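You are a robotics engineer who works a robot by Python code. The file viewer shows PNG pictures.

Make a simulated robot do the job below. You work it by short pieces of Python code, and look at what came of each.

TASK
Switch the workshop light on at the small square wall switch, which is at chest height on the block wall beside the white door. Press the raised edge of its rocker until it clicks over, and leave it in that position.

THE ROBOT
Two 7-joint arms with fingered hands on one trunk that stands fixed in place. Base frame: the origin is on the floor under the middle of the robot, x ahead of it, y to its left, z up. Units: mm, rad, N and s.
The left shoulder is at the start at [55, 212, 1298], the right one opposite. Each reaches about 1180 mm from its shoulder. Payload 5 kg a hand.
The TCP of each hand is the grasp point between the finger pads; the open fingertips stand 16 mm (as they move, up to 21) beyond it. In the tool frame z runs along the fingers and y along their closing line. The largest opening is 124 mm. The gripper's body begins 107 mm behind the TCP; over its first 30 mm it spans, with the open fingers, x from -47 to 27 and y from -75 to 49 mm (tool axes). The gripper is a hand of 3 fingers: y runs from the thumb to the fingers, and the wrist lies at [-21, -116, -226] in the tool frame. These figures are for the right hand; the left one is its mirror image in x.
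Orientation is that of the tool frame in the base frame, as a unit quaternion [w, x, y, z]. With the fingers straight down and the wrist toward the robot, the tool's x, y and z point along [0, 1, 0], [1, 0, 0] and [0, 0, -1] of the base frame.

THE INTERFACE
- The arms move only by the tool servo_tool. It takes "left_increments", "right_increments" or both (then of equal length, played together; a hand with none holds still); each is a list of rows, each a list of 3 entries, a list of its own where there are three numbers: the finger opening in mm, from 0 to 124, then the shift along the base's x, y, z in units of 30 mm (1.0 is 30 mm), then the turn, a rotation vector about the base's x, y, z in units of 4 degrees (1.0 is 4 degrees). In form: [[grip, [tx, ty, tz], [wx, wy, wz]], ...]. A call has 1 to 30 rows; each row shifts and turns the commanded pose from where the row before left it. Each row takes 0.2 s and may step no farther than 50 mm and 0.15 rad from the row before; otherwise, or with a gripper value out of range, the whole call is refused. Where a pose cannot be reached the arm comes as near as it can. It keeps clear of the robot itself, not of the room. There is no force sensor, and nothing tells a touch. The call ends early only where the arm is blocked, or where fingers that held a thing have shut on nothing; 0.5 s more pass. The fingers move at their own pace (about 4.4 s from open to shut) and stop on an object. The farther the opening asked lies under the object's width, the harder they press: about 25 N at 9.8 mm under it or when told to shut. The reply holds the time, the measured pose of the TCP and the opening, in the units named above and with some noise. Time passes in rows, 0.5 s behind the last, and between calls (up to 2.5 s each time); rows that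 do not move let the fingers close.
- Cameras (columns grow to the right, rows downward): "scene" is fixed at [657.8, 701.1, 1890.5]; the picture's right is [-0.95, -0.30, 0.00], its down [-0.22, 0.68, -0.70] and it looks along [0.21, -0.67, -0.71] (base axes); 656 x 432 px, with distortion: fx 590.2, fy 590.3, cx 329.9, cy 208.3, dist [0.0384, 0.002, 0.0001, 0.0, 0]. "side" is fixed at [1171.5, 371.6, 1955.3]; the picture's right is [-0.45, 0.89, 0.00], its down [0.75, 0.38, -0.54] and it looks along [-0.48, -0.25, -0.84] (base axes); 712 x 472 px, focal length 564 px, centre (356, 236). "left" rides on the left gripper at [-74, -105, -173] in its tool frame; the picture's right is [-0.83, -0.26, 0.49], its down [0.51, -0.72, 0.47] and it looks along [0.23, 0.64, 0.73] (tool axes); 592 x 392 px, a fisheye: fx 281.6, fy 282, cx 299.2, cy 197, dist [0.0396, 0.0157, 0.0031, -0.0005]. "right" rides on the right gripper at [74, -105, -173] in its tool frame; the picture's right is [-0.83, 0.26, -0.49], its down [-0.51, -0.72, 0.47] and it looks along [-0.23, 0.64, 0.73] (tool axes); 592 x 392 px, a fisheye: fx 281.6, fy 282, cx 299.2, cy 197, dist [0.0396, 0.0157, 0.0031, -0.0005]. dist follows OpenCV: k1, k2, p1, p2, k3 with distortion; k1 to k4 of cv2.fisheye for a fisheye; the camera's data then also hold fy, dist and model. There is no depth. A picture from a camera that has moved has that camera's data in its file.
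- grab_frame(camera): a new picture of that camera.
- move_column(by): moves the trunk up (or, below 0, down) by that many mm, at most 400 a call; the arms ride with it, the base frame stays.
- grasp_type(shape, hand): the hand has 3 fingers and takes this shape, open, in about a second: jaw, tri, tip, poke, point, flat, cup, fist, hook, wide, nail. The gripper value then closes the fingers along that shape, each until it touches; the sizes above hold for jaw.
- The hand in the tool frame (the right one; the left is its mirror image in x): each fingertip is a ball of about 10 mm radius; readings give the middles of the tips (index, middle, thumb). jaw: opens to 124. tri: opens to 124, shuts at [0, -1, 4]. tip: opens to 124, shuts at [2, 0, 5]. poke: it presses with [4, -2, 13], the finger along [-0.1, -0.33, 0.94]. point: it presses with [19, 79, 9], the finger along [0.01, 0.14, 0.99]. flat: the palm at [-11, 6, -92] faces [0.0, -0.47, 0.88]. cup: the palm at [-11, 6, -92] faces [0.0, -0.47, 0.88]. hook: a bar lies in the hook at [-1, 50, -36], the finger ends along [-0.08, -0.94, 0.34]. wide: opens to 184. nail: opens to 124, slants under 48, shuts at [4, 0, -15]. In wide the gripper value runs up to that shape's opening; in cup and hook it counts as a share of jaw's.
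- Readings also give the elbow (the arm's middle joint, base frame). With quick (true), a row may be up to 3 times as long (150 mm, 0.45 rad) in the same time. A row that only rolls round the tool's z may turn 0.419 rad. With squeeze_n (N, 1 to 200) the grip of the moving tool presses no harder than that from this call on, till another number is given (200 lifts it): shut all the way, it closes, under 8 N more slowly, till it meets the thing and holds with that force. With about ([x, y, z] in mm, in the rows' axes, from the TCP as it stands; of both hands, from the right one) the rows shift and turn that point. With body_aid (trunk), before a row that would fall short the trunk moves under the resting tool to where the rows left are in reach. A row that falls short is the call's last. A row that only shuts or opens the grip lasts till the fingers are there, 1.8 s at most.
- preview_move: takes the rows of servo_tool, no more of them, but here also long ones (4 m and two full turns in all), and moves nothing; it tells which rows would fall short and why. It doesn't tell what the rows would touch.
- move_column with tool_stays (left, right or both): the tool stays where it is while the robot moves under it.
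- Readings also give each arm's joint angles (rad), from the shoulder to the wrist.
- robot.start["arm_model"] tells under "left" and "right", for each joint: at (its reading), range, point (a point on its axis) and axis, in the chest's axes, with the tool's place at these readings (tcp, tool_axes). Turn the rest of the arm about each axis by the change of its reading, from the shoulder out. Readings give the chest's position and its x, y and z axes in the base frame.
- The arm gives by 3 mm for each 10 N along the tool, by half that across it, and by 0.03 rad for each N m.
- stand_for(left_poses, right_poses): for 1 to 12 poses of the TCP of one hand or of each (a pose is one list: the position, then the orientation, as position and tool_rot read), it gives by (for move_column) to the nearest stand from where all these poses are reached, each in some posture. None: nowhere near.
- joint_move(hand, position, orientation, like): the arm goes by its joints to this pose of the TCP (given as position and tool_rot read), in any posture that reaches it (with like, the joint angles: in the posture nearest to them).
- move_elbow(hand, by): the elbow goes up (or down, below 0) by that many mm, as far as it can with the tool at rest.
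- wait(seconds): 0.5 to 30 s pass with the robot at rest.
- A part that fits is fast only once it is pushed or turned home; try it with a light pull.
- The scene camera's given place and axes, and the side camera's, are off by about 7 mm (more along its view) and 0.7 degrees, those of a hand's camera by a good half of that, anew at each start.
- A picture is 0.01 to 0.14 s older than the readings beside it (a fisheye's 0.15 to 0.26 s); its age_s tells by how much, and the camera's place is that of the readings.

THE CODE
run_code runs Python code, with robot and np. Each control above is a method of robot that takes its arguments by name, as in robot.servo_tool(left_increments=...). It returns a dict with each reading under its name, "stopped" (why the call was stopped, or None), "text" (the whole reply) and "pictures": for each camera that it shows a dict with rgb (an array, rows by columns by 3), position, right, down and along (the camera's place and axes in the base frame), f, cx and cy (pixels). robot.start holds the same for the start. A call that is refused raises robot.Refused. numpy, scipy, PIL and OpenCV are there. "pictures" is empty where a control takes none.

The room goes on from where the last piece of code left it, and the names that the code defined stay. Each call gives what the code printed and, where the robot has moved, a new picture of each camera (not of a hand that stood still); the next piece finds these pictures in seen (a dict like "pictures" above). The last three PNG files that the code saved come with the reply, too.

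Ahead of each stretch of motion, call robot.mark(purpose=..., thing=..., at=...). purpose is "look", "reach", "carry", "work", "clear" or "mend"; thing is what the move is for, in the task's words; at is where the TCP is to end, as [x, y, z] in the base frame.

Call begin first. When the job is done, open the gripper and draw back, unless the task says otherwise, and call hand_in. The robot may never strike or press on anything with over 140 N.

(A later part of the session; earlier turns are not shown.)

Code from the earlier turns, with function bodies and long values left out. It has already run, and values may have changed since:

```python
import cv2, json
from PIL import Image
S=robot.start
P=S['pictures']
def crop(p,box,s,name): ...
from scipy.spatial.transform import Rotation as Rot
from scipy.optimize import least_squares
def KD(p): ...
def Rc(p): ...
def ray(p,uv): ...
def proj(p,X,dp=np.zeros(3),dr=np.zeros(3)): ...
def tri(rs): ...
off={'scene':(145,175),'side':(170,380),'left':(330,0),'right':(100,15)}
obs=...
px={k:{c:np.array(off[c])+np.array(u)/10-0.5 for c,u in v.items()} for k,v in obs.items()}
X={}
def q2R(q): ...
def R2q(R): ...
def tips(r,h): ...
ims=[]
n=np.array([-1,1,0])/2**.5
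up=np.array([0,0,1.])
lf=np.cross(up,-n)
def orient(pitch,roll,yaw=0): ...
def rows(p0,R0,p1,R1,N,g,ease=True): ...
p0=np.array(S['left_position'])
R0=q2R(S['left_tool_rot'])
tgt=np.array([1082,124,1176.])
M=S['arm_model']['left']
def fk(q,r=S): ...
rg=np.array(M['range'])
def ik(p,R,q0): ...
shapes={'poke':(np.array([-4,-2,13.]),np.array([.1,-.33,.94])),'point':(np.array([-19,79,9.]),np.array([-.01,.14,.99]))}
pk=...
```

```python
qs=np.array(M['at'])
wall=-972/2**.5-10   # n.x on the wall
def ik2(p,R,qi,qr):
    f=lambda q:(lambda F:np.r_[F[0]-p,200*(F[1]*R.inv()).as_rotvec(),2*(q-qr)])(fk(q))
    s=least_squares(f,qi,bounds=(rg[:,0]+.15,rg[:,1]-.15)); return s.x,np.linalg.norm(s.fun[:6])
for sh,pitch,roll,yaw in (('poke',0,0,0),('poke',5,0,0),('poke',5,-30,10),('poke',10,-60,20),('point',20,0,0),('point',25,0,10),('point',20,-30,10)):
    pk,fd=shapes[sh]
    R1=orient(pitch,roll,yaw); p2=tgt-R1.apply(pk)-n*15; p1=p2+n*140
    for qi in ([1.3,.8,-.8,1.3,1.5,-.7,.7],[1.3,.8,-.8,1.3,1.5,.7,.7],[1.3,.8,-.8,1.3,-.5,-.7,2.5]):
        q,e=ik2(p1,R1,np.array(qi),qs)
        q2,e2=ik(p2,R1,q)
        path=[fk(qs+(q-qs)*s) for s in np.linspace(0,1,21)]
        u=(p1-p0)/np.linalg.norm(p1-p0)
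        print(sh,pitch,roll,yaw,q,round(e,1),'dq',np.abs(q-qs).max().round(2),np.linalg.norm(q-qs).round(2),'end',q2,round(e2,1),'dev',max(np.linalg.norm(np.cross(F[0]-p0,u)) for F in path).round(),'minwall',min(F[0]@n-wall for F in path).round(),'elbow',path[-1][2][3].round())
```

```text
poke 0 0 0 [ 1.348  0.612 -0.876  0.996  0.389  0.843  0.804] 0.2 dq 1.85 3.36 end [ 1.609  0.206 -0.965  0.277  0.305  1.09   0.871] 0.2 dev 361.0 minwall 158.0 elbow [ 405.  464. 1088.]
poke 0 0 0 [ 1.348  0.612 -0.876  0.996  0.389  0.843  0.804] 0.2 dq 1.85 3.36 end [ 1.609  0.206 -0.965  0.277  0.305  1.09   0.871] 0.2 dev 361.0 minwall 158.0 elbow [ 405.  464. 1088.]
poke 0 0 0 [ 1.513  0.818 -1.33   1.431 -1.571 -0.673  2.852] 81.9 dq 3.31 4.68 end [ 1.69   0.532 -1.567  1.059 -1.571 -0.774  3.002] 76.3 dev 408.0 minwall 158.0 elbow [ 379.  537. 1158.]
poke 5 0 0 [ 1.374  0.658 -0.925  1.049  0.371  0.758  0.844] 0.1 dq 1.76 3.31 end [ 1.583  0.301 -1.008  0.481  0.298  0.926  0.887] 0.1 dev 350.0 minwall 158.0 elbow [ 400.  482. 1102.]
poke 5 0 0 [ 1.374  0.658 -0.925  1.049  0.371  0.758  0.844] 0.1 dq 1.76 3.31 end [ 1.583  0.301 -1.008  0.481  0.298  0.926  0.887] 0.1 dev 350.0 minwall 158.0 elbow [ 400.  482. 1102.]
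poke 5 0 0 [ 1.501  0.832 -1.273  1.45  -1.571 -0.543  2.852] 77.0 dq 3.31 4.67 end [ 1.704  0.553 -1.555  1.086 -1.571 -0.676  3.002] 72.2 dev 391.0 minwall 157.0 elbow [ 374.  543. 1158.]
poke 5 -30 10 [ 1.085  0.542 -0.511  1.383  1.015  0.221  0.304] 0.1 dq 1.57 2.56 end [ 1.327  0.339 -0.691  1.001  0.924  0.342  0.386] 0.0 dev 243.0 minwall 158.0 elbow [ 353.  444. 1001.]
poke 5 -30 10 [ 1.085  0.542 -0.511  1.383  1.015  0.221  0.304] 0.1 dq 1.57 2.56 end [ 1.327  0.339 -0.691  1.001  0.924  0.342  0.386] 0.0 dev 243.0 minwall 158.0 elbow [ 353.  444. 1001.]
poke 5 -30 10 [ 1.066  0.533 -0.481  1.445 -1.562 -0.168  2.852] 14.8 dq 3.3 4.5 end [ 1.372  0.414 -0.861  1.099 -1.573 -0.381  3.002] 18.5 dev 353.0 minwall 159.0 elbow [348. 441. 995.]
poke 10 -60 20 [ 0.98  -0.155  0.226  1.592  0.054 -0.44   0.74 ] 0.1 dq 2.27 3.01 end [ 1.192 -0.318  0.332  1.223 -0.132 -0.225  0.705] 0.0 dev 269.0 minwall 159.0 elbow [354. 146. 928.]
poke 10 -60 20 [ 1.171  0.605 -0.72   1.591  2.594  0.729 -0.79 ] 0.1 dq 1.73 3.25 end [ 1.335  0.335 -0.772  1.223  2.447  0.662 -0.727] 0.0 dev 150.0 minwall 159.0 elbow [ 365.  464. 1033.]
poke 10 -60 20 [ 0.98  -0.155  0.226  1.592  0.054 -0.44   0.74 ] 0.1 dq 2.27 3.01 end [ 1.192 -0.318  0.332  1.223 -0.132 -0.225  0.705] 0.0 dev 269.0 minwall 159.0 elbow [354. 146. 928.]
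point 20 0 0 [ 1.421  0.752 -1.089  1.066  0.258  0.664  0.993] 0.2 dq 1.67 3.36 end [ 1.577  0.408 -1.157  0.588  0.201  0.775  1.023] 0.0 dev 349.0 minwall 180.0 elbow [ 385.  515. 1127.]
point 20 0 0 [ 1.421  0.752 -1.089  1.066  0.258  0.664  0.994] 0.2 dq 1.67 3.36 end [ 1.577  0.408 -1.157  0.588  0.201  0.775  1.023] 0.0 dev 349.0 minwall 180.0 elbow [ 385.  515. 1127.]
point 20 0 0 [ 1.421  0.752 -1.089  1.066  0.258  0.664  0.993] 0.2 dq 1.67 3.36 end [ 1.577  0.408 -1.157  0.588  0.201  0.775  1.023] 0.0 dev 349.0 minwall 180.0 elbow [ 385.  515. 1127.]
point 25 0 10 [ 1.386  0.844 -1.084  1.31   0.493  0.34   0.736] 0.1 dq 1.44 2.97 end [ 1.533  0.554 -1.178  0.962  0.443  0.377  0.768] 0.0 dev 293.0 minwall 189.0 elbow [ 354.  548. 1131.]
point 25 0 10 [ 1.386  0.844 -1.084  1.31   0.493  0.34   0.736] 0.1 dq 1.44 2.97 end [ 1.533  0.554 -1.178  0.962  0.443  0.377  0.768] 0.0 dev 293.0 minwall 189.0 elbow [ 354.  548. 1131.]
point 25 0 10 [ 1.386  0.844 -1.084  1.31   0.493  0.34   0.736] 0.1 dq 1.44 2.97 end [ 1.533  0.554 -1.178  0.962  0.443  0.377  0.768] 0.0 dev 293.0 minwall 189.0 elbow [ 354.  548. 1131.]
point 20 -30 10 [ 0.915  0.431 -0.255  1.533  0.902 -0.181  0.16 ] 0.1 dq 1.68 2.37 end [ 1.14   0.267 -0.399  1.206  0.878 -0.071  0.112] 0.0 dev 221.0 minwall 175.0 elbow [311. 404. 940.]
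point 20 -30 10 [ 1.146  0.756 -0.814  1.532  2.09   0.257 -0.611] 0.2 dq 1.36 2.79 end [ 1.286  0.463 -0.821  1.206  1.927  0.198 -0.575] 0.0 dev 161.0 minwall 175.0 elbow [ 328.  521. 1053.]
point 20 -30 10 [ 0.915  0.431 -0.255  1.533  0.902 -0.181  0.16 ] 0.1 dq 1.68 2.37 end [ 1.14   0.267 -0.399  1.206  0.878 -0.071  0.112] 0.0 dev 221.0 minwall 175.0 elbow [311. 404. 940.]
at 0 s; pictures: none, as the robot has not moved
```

```python
pk,fd=shapes['poke']
for pitch,roll,yaw in ((5,-45,15),(5,-60,20),(0,-60,20),(0,-45,15)):
    R1=orient(pitch,roll,yaw); p2=tgt-R1.apply(pk)-n*10; p1=p2+n*110
    for qi in ([1.15,.65,-.8,1.5,2.0,.5,-.4],[1.1,.45,-.6,1.5,2.0,.5,-.4]):
        q,e=ik2(p1,R1,np.array(qi),np.array(qi))
        q2,e2=ik(p2,R1,q)
        path=[fk(qs+(q-qs)*s) for s in np.linspace(0,1,21)]
        u=(p1-p0)/np.linalg.norm(p1-p0); pp=np.array([F[0] for F in path])
        print(pitch,roll,yaw,q,'end',q2,round(e2,1),'dev',max(np.linalg.norm(np.cross(F[0]-p0,u)) for F in path).round(),'len',np.linalg.norm(np.diff(pp,axis=0),axis=1).sum().round(),np.linalg.norm(p1-p0).round(),'minwall',min(F[0]@n-wall for F in path).round(),'off',round(np.degrees(np.arccos(R1.apply(fd)@-n))),'mid',pp[10].round())
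# model fit
def model(m):
    c=m[:3]; a=m[3]; nn=np.array([-np.sin(a),np.cos(a),0]); l=np.cross(up,-nn)
    hp,hw,hh,ht,hb,hs=m[4:10]
    return {'pTL':c+l*hp+up*hp,'pTR':c-l*hp+up*hp,'pBR':c-l*hp-up*hp,'pBL':c+l*hp-up*hp,
    'rTL':c+l*hw+up*(hh+m[10])+nn*ht,'rTR':c-l*hw+up*(hh+m[10])+nn*ht,'rBR':c-l*hw-up*(hh-m[10])+nn*hb,'rBL':c+l*hw-up*(hh-m[10])+nn*hb,'sL':c+l*hs+nn,'sR':c-l*hs+nn}
tl,tr=tips(S,'left'),tips(S,'right')
known=[('scene',tr[0],(442,67),2),('scene',tr[2],(534,79),2),('scene',tl[1],(403,397),2.5),
('side',tl[0],(507.5,216),2),('side',tl[1],(524.5,222.5),2),('side',tr[0],(155.5,97),2),('side',tr[2],(208,37),2),
('left',tl[1],(262.5,196),1.5),('left',tl[0],(283,182.5),1.5),('right',tr[1],(333.8,197.5),1.5),('right',tr[0],(312.5,183.5),1.5)]
cams=['scene','side','left','right']
def res(x):
    m=x[:11]; e={c:x[11+6*i:17+6*i] for i,c in enumerate(cams)}; mm=model(m); r=[]
    for k,v in px.items():
        for c,u in v.items(): r+=list((proj(P[c],mm[k],e[c][:3],e[c][3:])[0]-u)/.6)
    for c,Xk,u,s in known: r+=list((proj(P[c],Xk,e[c][:3],e[c][3:])[0]-u)/s)
    for c in cams:
        k=1 if c in('scene','side') else .55
        r+=list(e[c][:3]/(6*k))+list(e[c][3:]/(.01*k))
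    return np.array(r)
x0=np.r_[1089,117,1192,np.pi/4,42,22,27,5,12,30,0,np.zeros(24)]
s=least_squares(res,x0,x_scale='jac'); xb=s.x
print(xb[:11],np.degrees(xb[3]),'\n',xb[11:].reshape(4,6),s.cost,np.sqrt(np.diag(np.linalg.inv(s.jac.T@s.jac)))[:11])
```

```text
5 -45 15 [ 1.208  0.603 -0.788  1.435  2.071  0.501 -0.411] end [ 1.346  0.39  -0.844  1.136  1.905  0.482 -0.289] 0.0 dev 184.0 len 630.0 452.0 minwall 134.0 off 23 mid [ 778.  487. 1264.]
5 -45 15 [ 1.145  0.543 -0.656  1.435  2.06   0.425 -0.503] end [ 1.299  0.346 -0.723  1.136  1.847  0.417 -0.336] 0.0 dev 183.0 len 628.0 452.0 minwall 134.0 off 23 mid [ 775.  486. 1268.]
5 -60 20 [ 1.211  0.568 -0.79   1.506  2.412  0.724 -0.57 ] end [ 1.34   0.353 -0.831  1.203  2.291  0.675 -0.499] 0.0 dev 168.0 len 600.0 452.0 minwall 134.0 off 20 mid [ 777.  465. 1296.]
5 -60 20 [ 1.152  0.511 -0.672  1.506  2.403  0.669 -0.665] end [ 1.291  0.306 -0.714  1.203  2.254  0.621 -0.575] 0.0 dev 168.0 len 600.0 452.0 minwall 134.0 off 20 mid [ 774.  464. 1300.]
0 -60 20 [ 1.165  0.521 -0.729  1.468  2.231  0.687 -0.434] end [ 1.31   0.315 -0.782  1.157  2.088  0.654 -0.326] 0.0 dev 178.0 len 616.0 453.0 minwall 133.0 off 15 mid [ 781.  476. 1286.]
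0 -60 20 [ 1.105  0.452 -0.598  1.468  2.208  0.613 -0.527] end [ 1.262  0.263 -0.657  1.157  2.029  0.588 -0.386] 0.0 dev 178.0 len 616.0 453.0 minwall 133.0 off 15 mid [ 779.  475. 1289.]
0 -45 15 [ 1.192  0.574 -0.779  1.391  1.853  0.537 -0.194] end [ 1.348  0.37  -0.865  1.079  1.704  0.548 -0.056] 0.0 dev 203.0 len 662.0 453.0 minwall 134.0 off 18 mid [ 787.  504. 1257.]
0 -45 15 [ 1.127  0.508 -0.635  1.391  1.791  0.447 -0.244] end [ 1.304  0.33  -0.749  1.08   1.615  0.486 -0.067] 0.0 dev 204.0 len 664.0 453.0 minwall 134.0 off 18 mid [ 785.  505. 1260.]
[1087.375  114.452 1192.917    0.786   41.077   21.636   26.956    4.768
   11.713   30.406    1.742] 45.01023017945672 
 [[  3.499 -13.302  -3.175  -0.011   0.005   0.009]
 [ -0.872   0.177   1.311  -0.      0.002   0.003]
 [  0.858  -0.486  -5.433   0.001   0.006   0.006]
 [ -1.232  -0.741  -0.587   0.002  -0.     -0.002]] 24.356581076841444 [1.845 1.619 2.21  0.007 0.277 0.285 0.47  0.553 0.574 0.481 0.616]
at 0 s; pictures: none, as the robot has not moved
```

```python
tgt=xb[:3]+n*10-up*17
R1=orient(5,-60,20); p1=tgt-R1.apply(pk)+n*90
q1,e=ik2(p1,R1,np.array([1.2,.54,-.74,1.5,2.4,.7,-.6]),np.array([1.2,.54,-.74,1.5,2.4,.7,-.6]))
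print(p1,q1,e)
robot.mark(purpose='reach',thing='raised lower edge of the light switch rocker',at=p1.tolist())
r=robot.grasp_type(shape='poke',hand='left'); print(r['text'])
r=robot.joint_move(hand='left',position=p1.tolist(),orientation=[float(v) for v in R2q(R1)],like=q1.tolist()); print(r['text'])
r1=r
```

```text
[1006.31   194.109 1174.595] [ 1.198  0.528 -0.75   1.488  2.4    0.705 -0.606] 0.0003435285785241381
clock: 1.6
left_position: [604.8, 364.4, 1323.0]
left_tool_rot: [0.0, 0.708, 0.707, 0.0]
left_opening: 0.0
left_shape: poke
left_fingertips: [[-2.4, 9.1, 5.4], [12.8, -4.2, -51.1], [-15.7, -0.7, -44.1]]
left_joint angles: [0.291, 2.114, 0.356, 2.077, 1.74, -1.002, 0.747]
left_elbow: [109.0, 614.9, 1551.2]
right_position: [676.0, -183.7, 1373.4]
right_tool_rot: [0.001, 0.707, 0.707, -0.001]
right_opening: 123.6
right_shape: jaw
right_fingertips: [[9.1, 71.2, 3.8], [-16.5, 72.4, 5.2], [0.2, -71.9, 2.4]]
right_joint angles: [0.017, 2.494, 0.654, 1.918, 1.876, -0.941, 0.96]
right_elbow: [219.4, -484.5, 1657.2]
trunk travel left (down, up): [-487.0, 77.0]
chest position: [36.7, 0.2, 1305.3]
chest axes: [[0.9309, 0.0, -0.3653], [0.0, 1.0, 0.0], [0.3653, 0.0, 0.9309]]
Traceback (most recent call last):
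  File "code7", line 8, in <module>
    r=robot.joint_move(hand='left',position=p1.tolist(),orientation=[float(v) for v in R2q(R1)],like=q1.tolist()); print(r['text'])
Refused: it found no way there; nothing moved
at 2 s; pictures: scene, left, side
```

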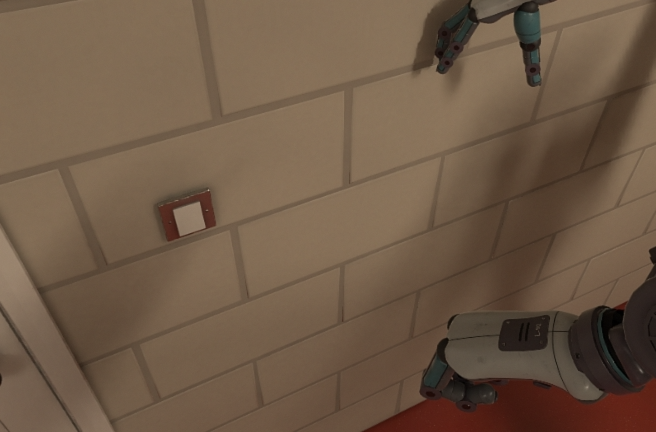

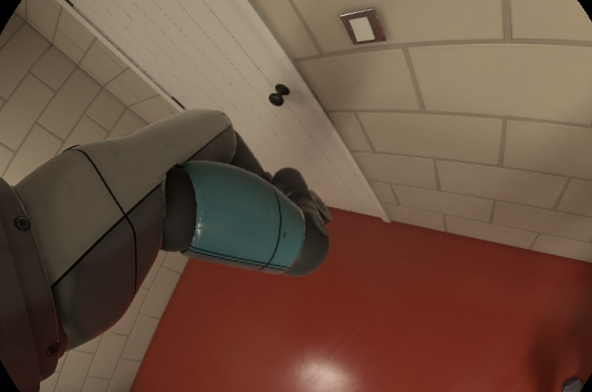

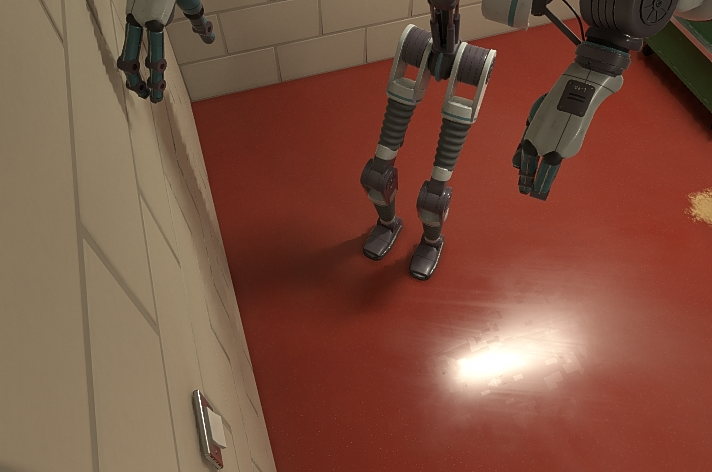

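```python
for s_ in np.linspace(0,1,11):
    F=fk(qs+(q1-qs)*s_); print(F[0].round(),F[2][3].round(),F[2][5].round())
p0=np.array(r['left_position']);R0=q2R(r['left_tool_rot'])
for pitch in (5,15,25):
  for roll,yaw in ((-30,10),(-45,15),(-60,20),(-45,25),(-60,30),(-80,30)):
    R1=orient(pitch,roll,yaw); p2=tgt-R1.apply(pk)-n*12; p1=p2+n*100
    rw=rows(p0,R0,p1,R1,20,0)+rows(p1,R1,p2,R1,5,0,False)
    rr=robot.preview_move(left_increments=rw)
    print(pitch,roll,yaw,'off',round(np.degrees(np.arccos(R1.apply(fd)@-n))),rr['text'].split('\n')[0][:170])
```

```text
[ 606.  364. 1322.] [ 110.  615. 1553.] [ 490.  386. 1547.]
[ 632.  392. 1326.] [  89.  652. 1486.] [ 490.  467. 1523.]
[ 662.  418. 1328.] [  80.  677. 1413.] [ 494.  534. 1479.]
[ 696.  442. 1325.] [  85.  689. 1337.] [ 506.  580. 1421.]
[ 735.  460. 1314.] [ 103.  688. 1263.] [ 528.  602. 1354.]
[ 779.  468. 1296.] [ 134.  674. 1194.] [ 560.  597. 1286.]
[ 828.  459. 1270.] [ 175.  647. 1134.] [ 601.  565. 1223.]
[ 879.  428. 1241.] [ 225.  608. 1086.] [ 647.  506. 1171.]
[ 930.  374. 1213.] [ 279.  558. 1051.] [ 693.  425. 1136.]
[ 974.  295. 1189.] [ 334.  498. 1032.] [ 732.  325. 1118.]
[1006.  194. 1175.] [ 386.  432. 1028.] [ 759.  211. 1118.]
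5 -30 10 off 25 left hand would fall short: row 16, 17, 18, 19, 25 (row 16: joint 1, 7 at its end (1 is at the shoulder); short by 21.0 mm and 0.07 rad; another posture of the arm reache
5 -45 15 off 23 left hand would fall short: row 17, 18, 19, 24 (row 17: joint 1, 7 at its end (1 is at the shoulder); short by 21.0 mm and 0.07 rad; another posture of the arm reaches th
5 -60 20 off 20 left hand would fall short: row 17, 18, 19, 24 (row 17: joint 1, 7 at its end (1 is at the shoulder); short by 18.0 mm and 0.07 rad; another posture of the arm reaches th
5 -45 25 off 27 left hand would fall short: row 18, 19, 22, 24, 25 (row 18: joint 1, 7 at its end (1 is at the shoulder); short by 9.0 mm and 0.035 rad; another posture of the arm reache
5 -60 30 off 25 left hand would fall short: row 18, 19, 23, 24, 25 (row 18: joint 1, 7 at its end (1 is at the shoulder); short by 17.0 mm and 0.07 rad; another posture of the arm reache
5 -80 30 off 18 left hand would fall short: row 16, 17, 18, 19, 24, 25 (row 16: joint 1, 7 at its end (1 is at the shoulder); short by 8.0 mm and 0.035 rad; another posture of the arm re
15 -30 10 off 35 left hand would fall short: row 18, 19, 24 (row 18: joint 1, 7 at its end (1 is at the shoulder); short by 17.0 mm and 0.052 rad; another posture of the arm reaches the l
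15 -45 15 off 33 left hand would fall short: row 20, 24, 25 (row 20: joint 1, 7 at its end (1 is at the shoulder); short by 5.0 mm and 0.017 rad; another posture of the arm reaches the la
15 -60 20 off 29 left hand would fall short: row 23, 24, 25 (row 23: joint 1, 2, 7 at its end (1 is at the shoulder); short by 7.0 mm and 0.017 rad; another posture of the arm reaches the
15 -45 25 off 35 left hand would fall short: row 23, 24, 25 (row 23: joint 1, 2 at its end (1 is at the shoulder); short by 12.0 mm and 0.0 rad; another posture of the arm reaches the las
15 -60 30 off 32 left hand would fall short: row 22, 23, 24, 25 (row 22: joint 1, 2 at its end (1 is at the shoulder); short by 16.0 mm and 0.0 rad; another posture of the arm reaches the
15 -80 30 off 25 left hand would fall short: row 19, 22, 23, 24, 25 (row 19: joint 1, 7 at its end (1 is at the shoulder); short by 9.0 mm and 0.035 rad; another posture of the arm reache
25 -30 10 off 45 left hand would fall short: row 25 (row 25: joint 1, 2, 7 at its end (1 is at the shoulder); short by 11.0 mm and 0.017 rad; another posture of the arm reaches the last p
25 -45 15 off 42 left hand would fall short: row 25 (row 25: joint 1, 2 at its end (1 is at the shoulder); short by 16.0 mm and 0.0 rad; another posture of the arm reaches the last pose; 
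25 -60 20 off 39 left hand would fall short: row 24, 25 (row 24: joint 1, 2 at its end (1 is at the shoulder); short by 14.0 mm and 0.0 rad; another posture of the arm reaches the last po
25 -45 25 off 44 left hand would fall short: row 24, 25 (row 24: joint 1, 2 at its end (1 is at the shoulder); short by 16.0 mm and 0.0 rad; another posture of the arm reaches the last po
25 -60 30 off 40 left hand would fall short: row 22, 23, 24, 25 (row 22: joint 1, 2 at its end (1 is at the shoulder); short by 5.0 mm and 0.0 rad; another posture of the arm reaches the 
25 -80 30 off 33 left hand would fall short: row 22, 23, 24, 25 (row 22: joint 1, 2 at its end (1 is at the shoulder); short by 22.0 mm and 0.0 rad; another posture of the arm reaches the
at 2 s; pictures: scene, side
```

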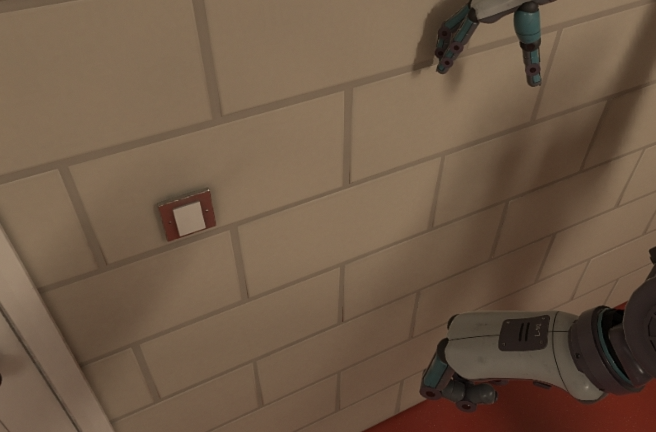

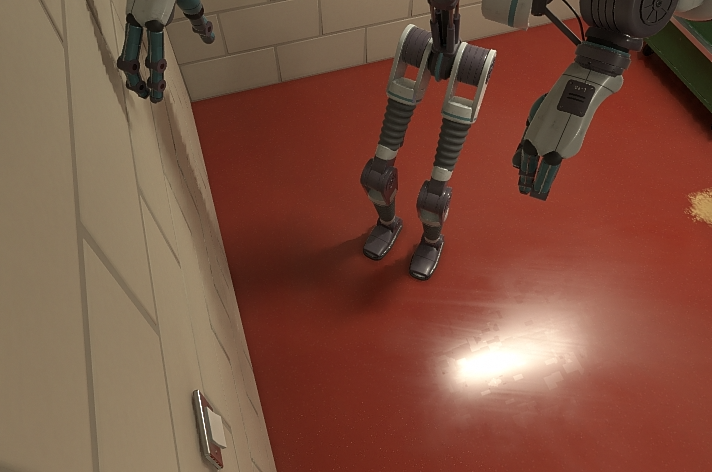

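```python
for pitch,roll,yaw in ((5,-60,20),(10,-60,20),(10,-45,15),(10,-75,20)):
  for so in (120,170,220,270):
    R1=orient(pitch,roll,yaw); p1=tgt-R1.apply(pk)+n*so
    qi=np.array([1.1,.6,-.7,1.6,2.4,.7,-.6])
    q,e=ik2(p1,R1,qi,qi)
    ss=np.linspace(0,1,21); pp=np.array([fk(qs+(q-qs)*s)[0] for s in ss]); u=(p1-p0)/np.linalg.norm(p1-p0)
    print(pitch,roll,yaw,so,q,round(e,1),'dev',np.linalg.norm(np.cross(pp-p0,u),axis=1).max().round(),'tdev',np.linalg.norm(pp-(p0+np.outer(ss,p1-p0)),axis=1).max().round(),'total len',(np.linalg.norm(np.diff(pp,axis=0),axis=1).sum()+so).round(),'minz',pp[:,2].min().round())
```

```text
5 -60 20 120 [ 1.15   0.573 -0.712  1.557  2.424  0.703 -0.631] 0.0 dev 155.0 tdev 180.0 total len 684.0 minz 1175.0
5 -60 20 170 [ 1.089  0.668 -0.686  1.662  2.46   0.715 -0.623] 0.0 dev 126.0 tdev 147.0 total len 656.0 minz 1175.0
5 -60 20 220 [ 1.023  0.765 -0.653  1.755  2.483  0.72  -0.597] 0.0 dev 100.0 tdev 118.0 total len 638.0 minz 1175.0
5 -60 20 270 [ 0.948  0.863 -0.611  1.836  2.494  0.719 -0.552] 0.0 dev 78.0 tdev 94.0 total len 630.0 minz 1175.0
10 -60 20 120 [ 1.196  0.613 -0.762  1.586  2.59   0.748 -0.758] 0.0 dev 152.0 tdev 179.0 total len 679.0 minz 1176.0
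10 -60 20 170 [ 1.141  0.712 -0.741  1.69   2.62   0.759 -0.741] 0.0 dev 125.0 tdev 149.0 total len 655.0 minz 1176.0
10 -60 20 220 [ 1.081  0.814 -0.713  1.782  2.64   0.762 -0.709] 0.0 dev 102.0 tdev 123.0 total len 640.0 minz 1176.0
10 -60 20 270 [ 1.012  0.918 -0.677  1.862  2.648  0.758 -0.657] 0.0 dev 81.0 tdev 100.0 total len 635.0 minz 1176.0
10 -45 15 120 [ 1.196  0.66  -0.773  1.522  2.331  0.488 -0.668] 0.0 dev 154.0 tdev 179.0 total len 688.0 minz 1177.0
10 -45 15 170 [ 1.134  0.756 -0.743  1.621  2.354  0.495 -0.651] 0.0 dev 125.0 tdev 146.0 total len 659.0 minz 1177.0
10 -45 15 220 [ 1.063  0.849 -0.701  1.708  2.358  0.495 -0.614] 0.0 dev 99.0 tdev 115.0 total len 639.0 minz 1177.0
10 -45 15 270 [ 0.978  0.942 -0.644  1.782  2.342  0.489 -0.554] 0.0 dev 74.0 tdev 88.0 total len 627.0 minz 1177.0
10 -75 20 120 [ 1.061  0.387 -0.44   1.61   2.712  0.799 -0.994] 5.9 dev 175.0 tdev 209.0 total len 719.0 minz 1174.0
10 -75 20 170 [ 1.051  0.568 -0.554  1.71   2.712  0.851 -0.808] 11.3 dev 142.0 tdev 169.0 total len 684.0 minz 1173.0
10 -75 20 220 [ 1.096  0.788 -0.733  1.799  2.712  0.899 -0.567] 14.8 dev 113.0 tdev 134.0 total len 658.0 minz 1172.0
10 -75 20 270 [ 1.257  1.015 -1.029  1.878  2.712  0.942 -0.293] 15.8 dev 88.0 tdev 105.0 total len 644.0 minz 1171.0
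at 2 s; pictures: none, as the robot has not moved
```

```python
R1=orient(5,-60,20); p1=tgt-R1.apply(pk)+n*220
qi=np.array([1.0,.7,-.6,1.75,2.45,.7,-.6]); q1,e=ik2(p1,R1,qi,qi); print(q1)
robot.mark(purpose='reach',thing='raised lower edge of the light switch rocker',at=p1.tolist())
r=robot.joint_move(hand='left',position=p1.tolist(),orientation=[float(v) for v in R2q(R1)],like=q1.tolist()); print(r['text'])
r1=r
print(robot.preview_move(left_increments=rows(p1,R1,p1-n*235,R1,10,0,False))['text'])
```

```text
[ 1.     0.742 -0.612  1.755  2.488  0.702 -0.634]
Traceback (most recent call last):
  File "code10", line 5, in <module>
    r=robot.joint_move(hand='left',position=p1.tolist(),orientation=[float(v) for v in R2q(R1)],like=q1.tolist()); print(r['text'])
Refused: it found no way there; nothing moved
at 2 s; pictures: scene, side
```

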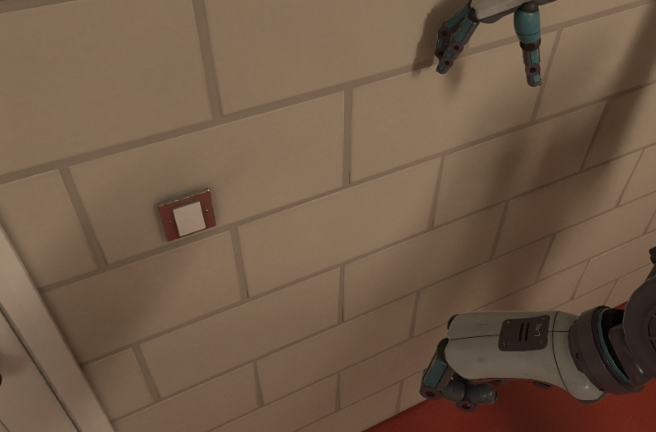

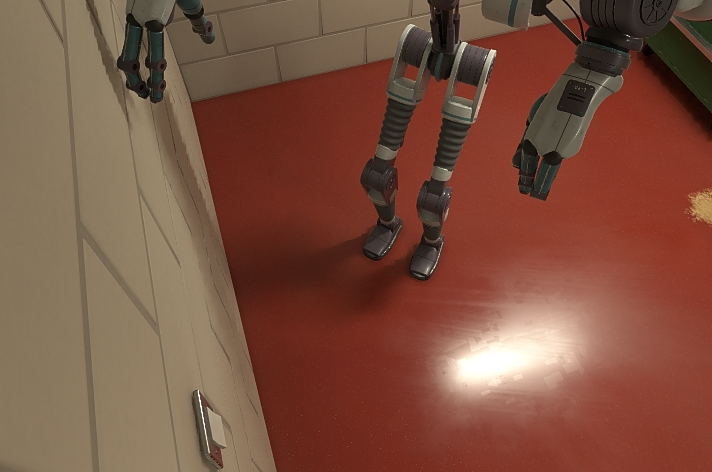

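```python
def poses2rows(ps,g=0):
    return [[g,((b[0]-a[0])/30).tolist(),(np.degrees((b[1]*a[1].inv()).as_rotvec())/4).tolist()] for a,b in zip(ps[:-1],ps[1:])]
cands={}
for pitch,roll,yaw in ((5,-60,20),(10,-45,15),(5,-30,10),(10,-15,10),(10,0,10)):
  for so in (120,220):
   for j,qi in enumerate(([1.1,.6,-.7,1.6,2.2,.6,-.5],[.8,.4,0,1.6,.8,-.3,.5])):
    R1=orient(pitch,roll,yaw); p1=tgt-R1.apply(pk)+n*so; qi=np.array(qi)
    q,e=ik2(p1,R1,qi,qi)
    ps=[(p0,R0)]+[fk(qs+(q-qs)*s)[:2] for s in np.linspace(0,1,21)[1:-1]]+[(p1-n*d,R1) for d in np.linspace(0,so+15,9)]
    rr=robot.preview_move(left_increments=poses2rows(ps))
    cands[pitch,roll,yaw,so,j]=ps
    print(pitch,roll,yaw,so,j,q,round(e,1),rr['text'].split('\n')[0][:150])
```

```text
5 -60 20 120 0 [ 1.155  0.578 -0.722  1.557  2.425  0.708 -0.622] 0.0 every row is in reach
5 -60 20 120 1 [ 0.988 -0.236  0.311  1.557  0.26  -0.333  0.486] 0.0 every row is in reach
5 -60 20 220 0 [ 1.037  0.777 -0.677  1.755  2.481  0.731 -0.577] 0.0 every row is in reach
5 -60 20 220 1 [ 0.863 -0.112  0.298  1.755  0.324 -0.443  0.585] 0.0 every row is in reach
10 -45 15 120 0 [ 1.212  0.672 -0.803  1.522  2.325  0.502 -0.64 ] 0.0 every row is in reach
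10 -45 15 120 1 [ 0.965  0.079  0.051  1.522  0.493 -0.286  0.414] 0.0 every row is in reach
10 -45 15 220 0 [ 1.087  0.867 -0.741  1.708  2.346  0.513 -0.577] 0.0 every row is in reach
10 -45 15 220 1 [ 0.835  0.209  0.092  1.708  0.572 -0.351  0.478] 0.0 every row is in reach
5 -30 10 120 0 [ 1.312  0.727 -0.992  1.379  1.565  0.498  0.063] 0.1 every row is in reach
5 -30 10 120 1 [ 1.052  0.468 -0.402  1.379  0.674  0.162  0.554] 0.0 every row is in reach
5 -30 10 220 0 [ 1.182  0.912 -0.908  1.565  1.571  0.506  0.098] 0.1 every row is in reach
5 -30 10 220 1 [ 0.884  0.108  0.262  1.565  1.575 -0.501 -0.751] 0.1 every row is in reach
10 -15 10 120 0 [ 1.472  0.793 -1.218  1.339  1.367  0.523  0.161] 0.1 every row is in reach
10 -15 10 120 1 [ 1.166  0.614 -0.62   1.339  0.531  0.259  0.648] 0.1 left hand would fall short: row 25, 26, 27, 28 (row 25: joint 1, 2 at its end (1 is at the shoulder); short by 4.0 mm and 0.0 rad; another posture of 
10 -15 10 220 0 [ 1.36   0.983 -1.136  1.521  1.341  0.531  0.2  ] 0.1 every row is in reach
10 -15 10 220 1 [ 1.014  0.779 -0.526  1.521  0.571  0.261  0.683] 0.1 left hand would fall short: row 27, 28 (row 27: joint 1, 2 at its end (1 is at the shoulder); short by 27.0 mm and 0.0 rad; another posture of the arm
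10 0 10 120 0 [ 1.61   0.802 -1.429  1.255  1.15   0.656  0.257] 0.1 every row is in reach
10 0 10 120 1 [ 1.253  0.66  -0.742  1.255  0.316  0.434  0.725] 0.1 left hand would fall short: row 13, 14, 15, 16, 17, 18, 19, 20, 21, 22, 23, 24, 25, 26, 27, 28 (row 13: joint 1, 7 at its end (1 is at the shoulder); 
10 0 10 220 0 [ 1.511  0.996 -1.336  1.44   1.097  0.656  0.289] 0.1 every row is in reach
10 0 10 220 1 [ 1.103  0.83  -0.644  1.44   0.35   0.438  0.753] 0.1 every row is in reach
at 2 s; pictures: scene, side
```

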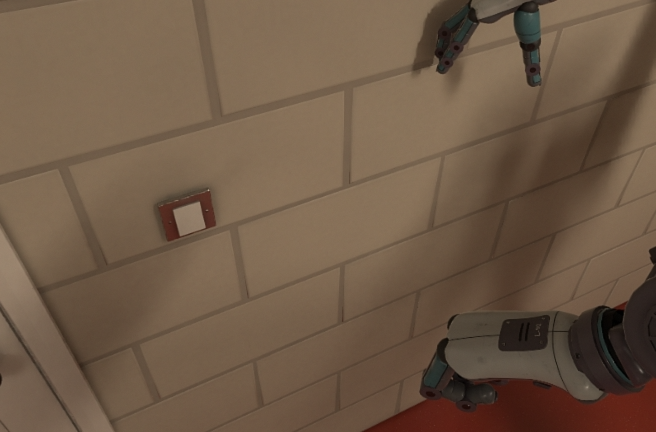

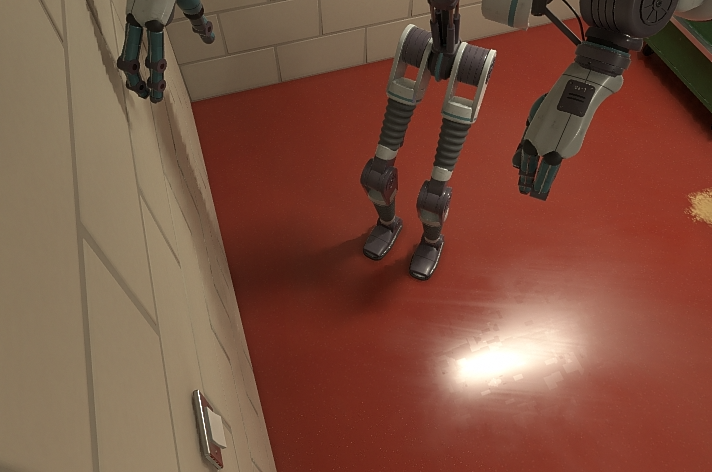

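```python
from scipy.ndimage import gaussian_filter1d
R1=orient(5,-60,20); p1=tgt-R1.apply(pk)+n*220
qi=np.array([1.1,.6,-.7,1.6,2.2,.6,-.5]); q,e=ik2(p1,R1,qi,qi)
ps=[(p0,R0)]+[fk(qs+(q-qs)*s)[:2] for s in np.linspace(0,1,41)[1:-1]]+[(p1-n*d,R1) for d in np.linspace(0,150,16)]
V=np.array([np.r_[p,300*(R*R1.inv()).as_rotvec()] for p,R in ps])
L=np.r_[0,np.cumsum(np.linalg.norm(np.diff(V,axis=0),axis=1))]
g=np.linspace(0,L[-1],201); W=np.array([np.interp(g,L,V[:,i]) for i in range(6)]).T
Wp=np.vstack([2*W[0]-W[60:0:-1],W,2*W[-1]-W[-2:-62:-1]]); W=gaussian_filter1d(Wp,8,axis=0)[60:-60]
N=24; v=np.minimum(1,np.minimum(np.arange(N)+.7,N-np.arange(N)-.5)/4); sv=np.r_[0,np.cumsum(v)]/v.sum()*L[-1]
Z=np.array([np.interp(sv,g,W[:,i]) for i in range(6)]).T
ps=[(z[:3],Rot.from_rotvec(z[3:]/300)*R1) for z in Z]
rw=poses2rows(ps); pe=ps[-1][0]
mt=max(np.linalg.norm(a[1])*30 for a in rw); mr=max(np.radians(np.linalg.norm(a[2])*4) for a in rw)
t=robot.preview_move(left_increments=rw+rows(pe,R1,pe-n*90,R1,5,0,False))['text']; print(mt,mr,pe,t)
if t.startswith('every row') and mt<50 and mr<.15:
    robot.mark(purpose='reach',thing='raised lower edge of the light switch rocker',at=pe.tolist())
    r=robot.servo_tool(left_increments=rw); print(r['text']); r1=r
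```

```text
43.29138257424887 0.1366168736487016 [1020.452  179.967 1174.595] every row is in reach
left fingertips at the last pose, as now bent (base frame): [[1093.0, 119.0, 1180.0], [1039.0, 141.0, 1164.0], [1043.0, 127.0, 1190.0]]
clock: 4.7
left_position: [728.9, 412.2, 1307.3]
left_tool_rot: [0.514, 0.64, 0.571, -0.028]
left_opening: 0.0
left_shape: poke
left_fingertips: [[-5.5, 1.0, 3.6], [13.3, -3.6, -55.8], [-9.0, -3.8, -47.8]]
left_joint angles: [-0.22, 1.604, 0.635, 1.922, 2.883, -0.091, -0.597]
left_elbow: [99.3, 688.8, 1311.5]
left hand out of reach, approached as far as the arm can: row 11 (row 11: joint 5 at its end (1 is at the shoulder); short by 20.0 mm and 0.105 rad)
right_position: [676.1, -183.8, 1373.4]
right_tool_rot: [0.001, 0.707, 0.707, -0.001]
right_opening: 123.6
right_shape: jaw
right_fingertips: [[9.1, 71.2, 3.8], [-16.5, 72.4, 5.2], [0.2, -71.9, 2.4]]
right_joint angles: [0.017, 2.494, 0.654, 1.918, 1.876, -0.941, 0.96]
right_elbow: [219.4, -484.5, 1657.2]
left joints allow a turn about the tool's z of: [0.0, 0.0]
trunk travel left (down, up): [-487.0, 77.0]
chest position: [36.8, 0.2, 1305.3]
chest axes: [[0.9309, 0.0, -0.3654], [0.0, 1.0, 0.0], [0.3654, 0.0, 0.9309]]
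at 5 s; pictures: scene, left, side
```

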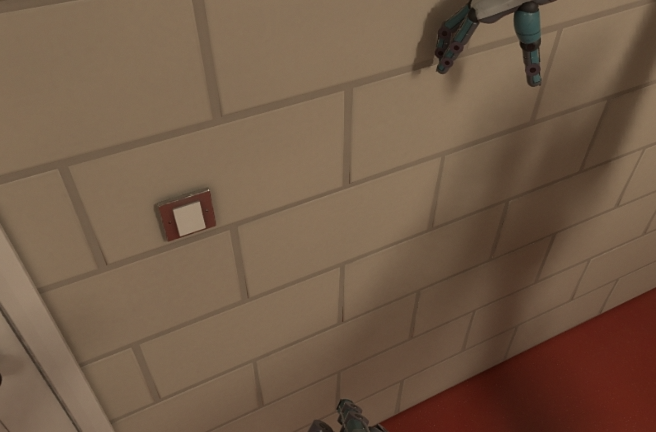

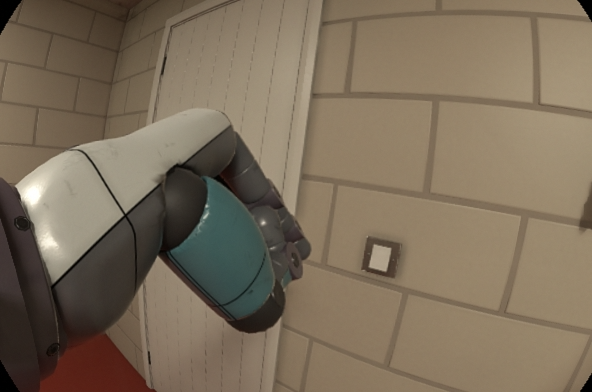

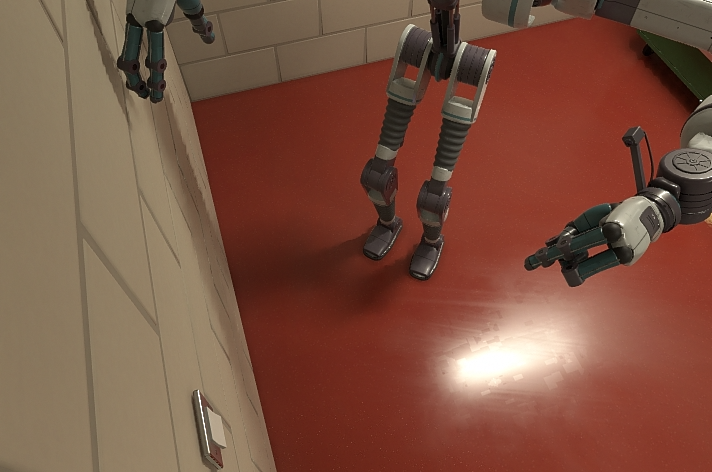

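```python
views=[seen['left']]
qs=np.array(r['left_joint angles']); p0=np.array(r['left_position']);R0=q2R(r['left_tool_rot'])
print(fk(qs)[0],p0,ps[11][0],np.degrees((R0*ps[11][1].inv()).as_rotvec()))
print(robot.preview_move(left_increments=[[0,[0,0,0],[0,0,0]]])['text'],tips(r,'left'))
print(R0.as_matrix())
for pitch,roll,yaw in ((5,-45,15),(5,-30,10),(10,-30,15),(5,-20,15),(10,-15,10)):
  for so in (150,):
   for j,qi in enumerate(([1.1,.6,-.7,1.6,2.2,.6,-.5],[.8,.2,.3,1.6,1.6,-.5,-.6],[.8,0,.6,1.6,1.6,-.7,-.6])):
    R1=orient(pitch,roll,yaw); p1=tgt-R1.apply(pk)+n*so; qi=np.array(qi)
    q,e=ik2(p1,R1,qi,qi); q2,e2=ik(p1-n*(so+10),R1,q)
    ps_=[(p0,R0)]+[fk(qs+(q-qs)*s)[:2] for s in np.linspace(0,1,21)[1:-1]]+[(p1-n*d,R1) for d in np.linspace(0,so+15,9)]
    pp=np.array([a[0] for a in ps_[:21]]); u=(p1-p0)/np.linalg.norm(p1-p0)
    rr=robot.preview_move(left_increments=poses2rows(ps_))
    print(pitch,roll,yaw,so,j,q,q2,'dev',np.linalg.norm(np.cross(pp-p0,u),axis=1).max().round(),'minz',pp[:,2].min().round(),rr['text'].split('\n')[0][:150])
   print('   straight',robot.preview_move(left_increments=rows(p0,R0,p1,R1,14,0)+rows(p1,R1,p1-n*(so+15),R1,8,0,False))['text'].split('\n')[0][:200])
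```

```text
[ 729.289  412.981 1306.765] [ 728.9  412.2 1307.3] [ 746.969  415.974 1302.988] [ 4.542  4.26  -2.458]
every row is in reach
left fingertips at the last pose, as now bent (base frame): [[730.0, 407.0, 1310.0], [699.0, 460.0, 1324.0], [695.0, 440.0, 1334.0]] [[ 729.735  406.039 1309.656]
 [ 700.044  459.357 1323.016]
 [ 696.566  438.159 1333.008]]
[[ 0.347  0.759  0.551]
 [ 0.702  0.18  -0.689]
 [-0.622  0.626 -0.47 ]]
5 -45 15 150 0 [ 1.113  0.67  -0.7    1.549  2.113  0.481 -0.465] [ 1.322  0.371 -0.789  1.143  1.887  0.457 -0.321] dev 225.0 minz 1121.0 every row is in reach
5 -45 15 150 1 [ 0.974 -0.164  0.37   1.549  1.024 -0.435 -0.36 ] [ 1.193 -0.262  0.38   1.144  1.413 -0.277 -0.941] dev 253.0 minz 1110.0 every row is in reach
5 -45 15 150 2 [ 1.014 -0.251  0.485  1.549  1.029 -0.524 -0.477] [ 1.218 -0.316  0.485  1.144  1.357 -0.339 -0.981] dev 257.0 minz 1112.0 every row is in reach
   straight left hand would fall short: row 3, 21, 22 (row 3: joint 1, 5 at its end (1 is at the shoulder); short by 14.0 mm and 0.035 rad; another posture of the arm reaches the last pose; with body_aid the robo
5 -30 10 150 0 [ 1.272  0.781 -0.962  1.441  1.571  0.495  0.064] [ 1.464  0.461 -1.079  1.027  1.433  0.513  0.186] dev 237.0 minz 1118.0 every row is in reach
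5 -30 10 150 1 [ 0.968  0.049  0.217  1.441  1.611 -0.46  -0.876] [ 1.225 -0.149  0.327  1.027  1.755 -0.49  -1.348] dev 247.0 minz 1117.0 every row is in reach
5 -30 10 150 2 [ 1.01  -0.085  0.39   1.441  1.458 -0.611 -0.887] [ 1.253 -0.215  0.465  1.027  1.611 -0.566 -1.331] dev 254.0 minz 1118.0 every row is in reach
   straight left hand would fall short: row 3, 4, 5, 6 (row 3: joint 1, 5 at its end (1 is at the shoulder); short by 11.0 mm and 0.035 rad; another posture of the arm reaches the last pose; with body_aid the rob
10 -30 15 150 0 [ 1.156  0.723 -0.746  1.522  1.911  0.365 -0.449] [ 1.372  0.427 -0.868  1.125  1.682  0.372 -0.277] dev 218.0 minz 1126.0 every row is in reach
10 -30 15 150 1 [ 0.952  0.041  0.192  1.522  1.226 -0.4   -0.562] [ 1.189 -0.145  0.246  1.125  1.501 -0.339 -1.108] dev 239.0 minz 1117.0 every row is in reach
10 -30 15 150 2 [ 0.996 -0.109  0.37   1.522  1.178 -0.557 -0.694] [ 1.214 -0.22   0.383  1.125  1.399 -0.424 -1.137] dev 245.0 minz 1118.0 every row is in reach
   straight left hand would fall short: row 3, 21, 22 (row 3: joint 1, 5 at its end (1 is at the shoulder); short by 11.0 mm and 0.017 rad; another posture of the arm reaches the last pose; with body_aid the robo
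5 -20 15 150 0 [ 1.292  0.786 -1.004  1.436  1.514  0.558 -0.052] [ 1.474  0.46  -1.111  1.019  1.39   0.574  0.06 ] dev 244.0 minz 1114.0 every row is in reach
5 -20 15 150 1 [ 0.976  0.002  0.271  1.436  1.674 -0.52  -1.163] [ 1.232 -0.173  0.373  1.019  1.799 -0.551 -1.608] dev 251.0 minz 1116.0 every row is in reach
5 -20 15 150 2 [ 1.015 -0.107  0.415  1.436  1.534 -0.645 -1.155] [ 1.258 -0.229  0.494  1.019  1.67  -0.616 -1.589] dev 257.0 minz 1116.0 every row is in reach
   straight left hand would fall short: row 3, 20, 21, 22 (row 3: joint 1, 5 at its end (1 is at the shoulder); short by 11.0 mm and 0.035 rad; another posture of the arm reaches the last pose; with body_aid the 
10 -15 10 150 0 [ 1.438  0.851 -1.191  1.4    1.362  0.521  0.165] [ 1.581  0.51  -1.282  0.988  1.266  0.537  0.269] dev 238.0 minz 1120.0 every row is in reach
10 -15 10 150 1 [ 1.007  0.105  0.21   1.4    1.653 -0.615 -1.097] [ 1.253 -0.067  0.251  0.988  1.735 -0.601 -1.47 ] dev 240.0 minz 1125.0 every row is in reach
10 -15 10 150 2 [ 1.041 -0.011  0.362  1.4    1.506 -0.746 -1.095] [ 1.275 -0.133  0.389  0.988  1.592 -0.676 -1.458] dev 246.0 minz 1124.0 every row is in reach
   straight left hand would fall short: row 3, 4, 22 (row 3: joint 1, 5 at its end (1 is at the shoulder); short by 11.0 mm and 0.035 rad; another posture of the arm reaches the last pose; with body_aid the robot
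at 5 s; pictures: scene, side
```

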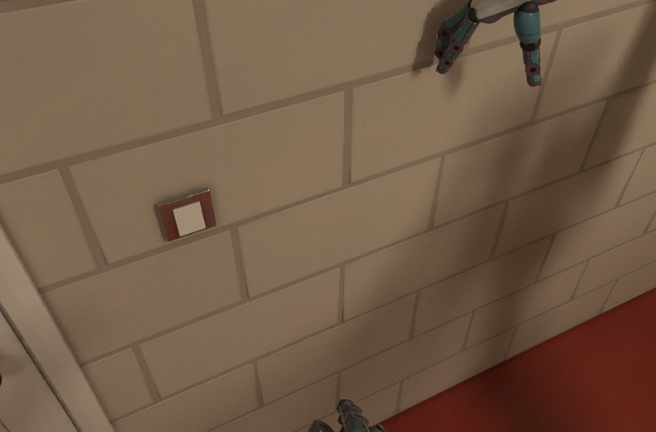

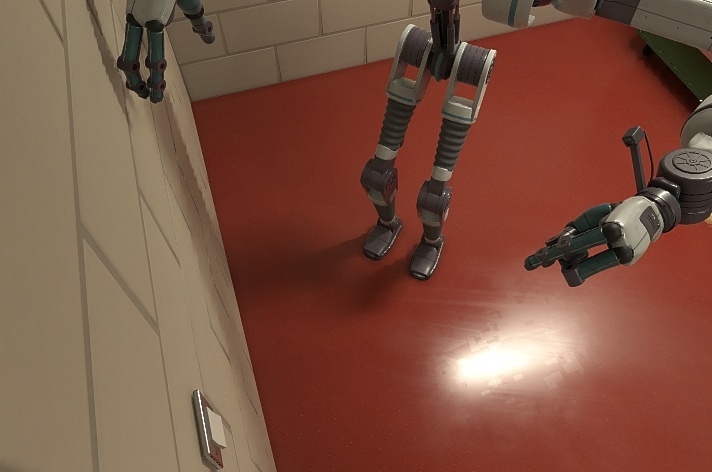

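```python
AX=np.array(M['axis']);PT=np.array(M['point']);AT=np.array(M['at']);CH=np.array(S['chest axes']).T;CP=np.array(S['chest position']);TA=np.array(M['tool_axes']).T
def rod(a,t):
    a=a/np.linalg.norm(a);K=np.array([[0,-a[2],a[1]],[a[2],0,-a[0]],[-a[1],a[0],0]]);return np.eye(3)+np.sin(t)*K+(1-np.cos(t))*K@K
def fkj(q):
    R=CH.copy();t=CP.copy();A=[];Pp=[]
    for a,p,d in zip(AX,PT,q-AT):
        A.append(R@a);Pp.append(R@p+t);E=rod(a,d);t=t+R@(p-E@p);R=R@E
    x=R@np.array(M['tcp'])+t;A=np.array(A);Pp=np.array(Pp)
    return x,R@TA,np.vstack([np.cross(A,x-Pp).T/1000,A.T]),Pp
def sim(ps,q,lam=.03,k=0,qr=AT,sub=4,it=3):
    q=np.array(q,float);out=[]
    for a,b in zip(ps[:-1],ps[1:]):
        w=(b[1]*a[1].inv()).as_rotvec()
        for s in np.arange(1,sub+1)/sub:
            p=a[0]+(b[0]-a[0])*s;R=(Rot.from_rotvec(w*s)*a[1]).as_matrix()
            for _ in range(it):
                x,Rq,J,_p=fkj(q);e=np.r_[(p-x)/1000,.3*Rot.from_matrix(R@Rq.T).as_rotvec()];J=J*np.r_[1,1,1,.3,.3,.3][:,None]
                Ji=J.T@np.linalg.inv(J@J.T+lam**2*np.eye(6))
                q=np.clip(q+Ji@e+k*(np.eye(7)-np.linalg.pinv(J)@J)@(qr-q),rg[:,0],rg[:,1])
        out.append(np.r_[q,np.linalg.norm(fkj(q)[0]-b[0])])
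    return np.array(out)
mid=rg.mean(1)
for lam,k,qr in ((.01,0,AT),(.03,0,AT),(.06,0,AT),(.03,.01,AT),(.03,.05,AT),(.03,.01,mid),(.03,.05,mid)):
    o=sim(ps,AT,lam,k,qr);print(lam,k,o[10],o[-1])
print('actual',qs)
# self motion
q=qs.copy();prev=None
for i in range(120):
    x,Rq,J,Pp=fkj(q);nv=np.linalg.svd(J)[2][-1]
    if prev is None: nv*=-np.sign(nv[4])
    elif nv@prev<0: nv=-nv
    prev=nv
    if i%10==0: print(q,Pp[3].round())
    q=q+.05*nv+np.linalg.pinv(J,1e-2)@np.r_[(p0-x)/1000,Rot.from_matrix(R0.as_matrix()@Rq.T).as_rotvec()]
```

```text
0.01 0 [-1.149  1.425  1.503  2.14   2.269  0.124  0.071 88.717] [-1.152  2.532  1.104  1.438  2.715  1.121  0.152  0.965]
0.03 0 [-0.551  1.603  0.956  1.953  2.607  0.038 -0.298 10.62 ] [-1.152  2.532  1.104  1.438  2.715  1.121  0.152  0.973]
0.06 0 [ 0.165  1.581  0.22   1.979  2.182  0.082  0.112 17.397] [-1.048  2.566  0.92   1.439  2.787  1.164  0.265 18.658]
0.03 0.01 [-0.562  1.604  0.962  1.954  2.495  0.049 -0.187  9.953] [-1.037  2.566  0.899  1.439  2.796  1.169  0.279 25.641]
0.03 0.05 [-0.517  1.611  0.898  1.955  2.16   0.084  0.147  8.138] [-1.003  2.566  0.836  1.442  2.823  1.184  0.32  46.743]
0.03 0.01 [ 0.676  1.385 -0.169  1.908  1.924 -0.096  0.242  0.044] [ 1.182  0.45  -0.676  1.438  2.37   0.658 -0.664  0.002]
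0.03 0.05 [ 0.673  0.973  0.165  1.908  1.465 -0.538  0.417  0.001] [ 1.047 -0.257  0.291  1.438  0.155 -0.256  0.561  0.   ]
actual [-0.22   1.604  0.635  1.922  2.883 -0.091 -0.597]
[-0.22   1.604  0.635  1.922  2.883 -0.091 -0.597] [ 100.  689. 1313.]
[-0.518  1.595  0.944  1.924  2.706 -0.095 -0.429] [ 100.  689. 1307.]
[-0.857  1.591  1.29   1.924  2.617 -0.099 -0.345] [ 101.  690. 1303.]
[-1.202  1.591  1.64   1.924  2.549 -0.103 -0.282] [ 101.  690. 1300.]
[-1.547  1.593  1.991  1.924  2.483 -0.108 -0.221] [ 101.  689. 1297.]
[-1.887  1.598  2.339  1.924  2.402 -0.115 -0.146] [ 101.  689. 1292.]
[-2.21   1.614  2.677  1.924  2.273 -0.13  -0.028] [ 102.  689. 1284.]
[-2.455  1.664  2.962  1.924  2.035 -0.177  0.177] [ 105.  688. 1260.]
[-2.53   1.827  3.163  1.924  1.724 -0.345  0.384] [ 119.  675. 1189.]
[-2.458  2.107  3.317  1.924  1.509 -0.647  0.413] [ 162.  626. 1081.]
[-2.342  2.398  3.461  1.924  1.35  -0.966  0.35 ] [229. 544. 998.]
[-2.202  2.675  3.615  1.924  1.194 -1.274  0.245] [307. 442. 960.]
at 5 s; pictures: none, as the robot has not moved
```

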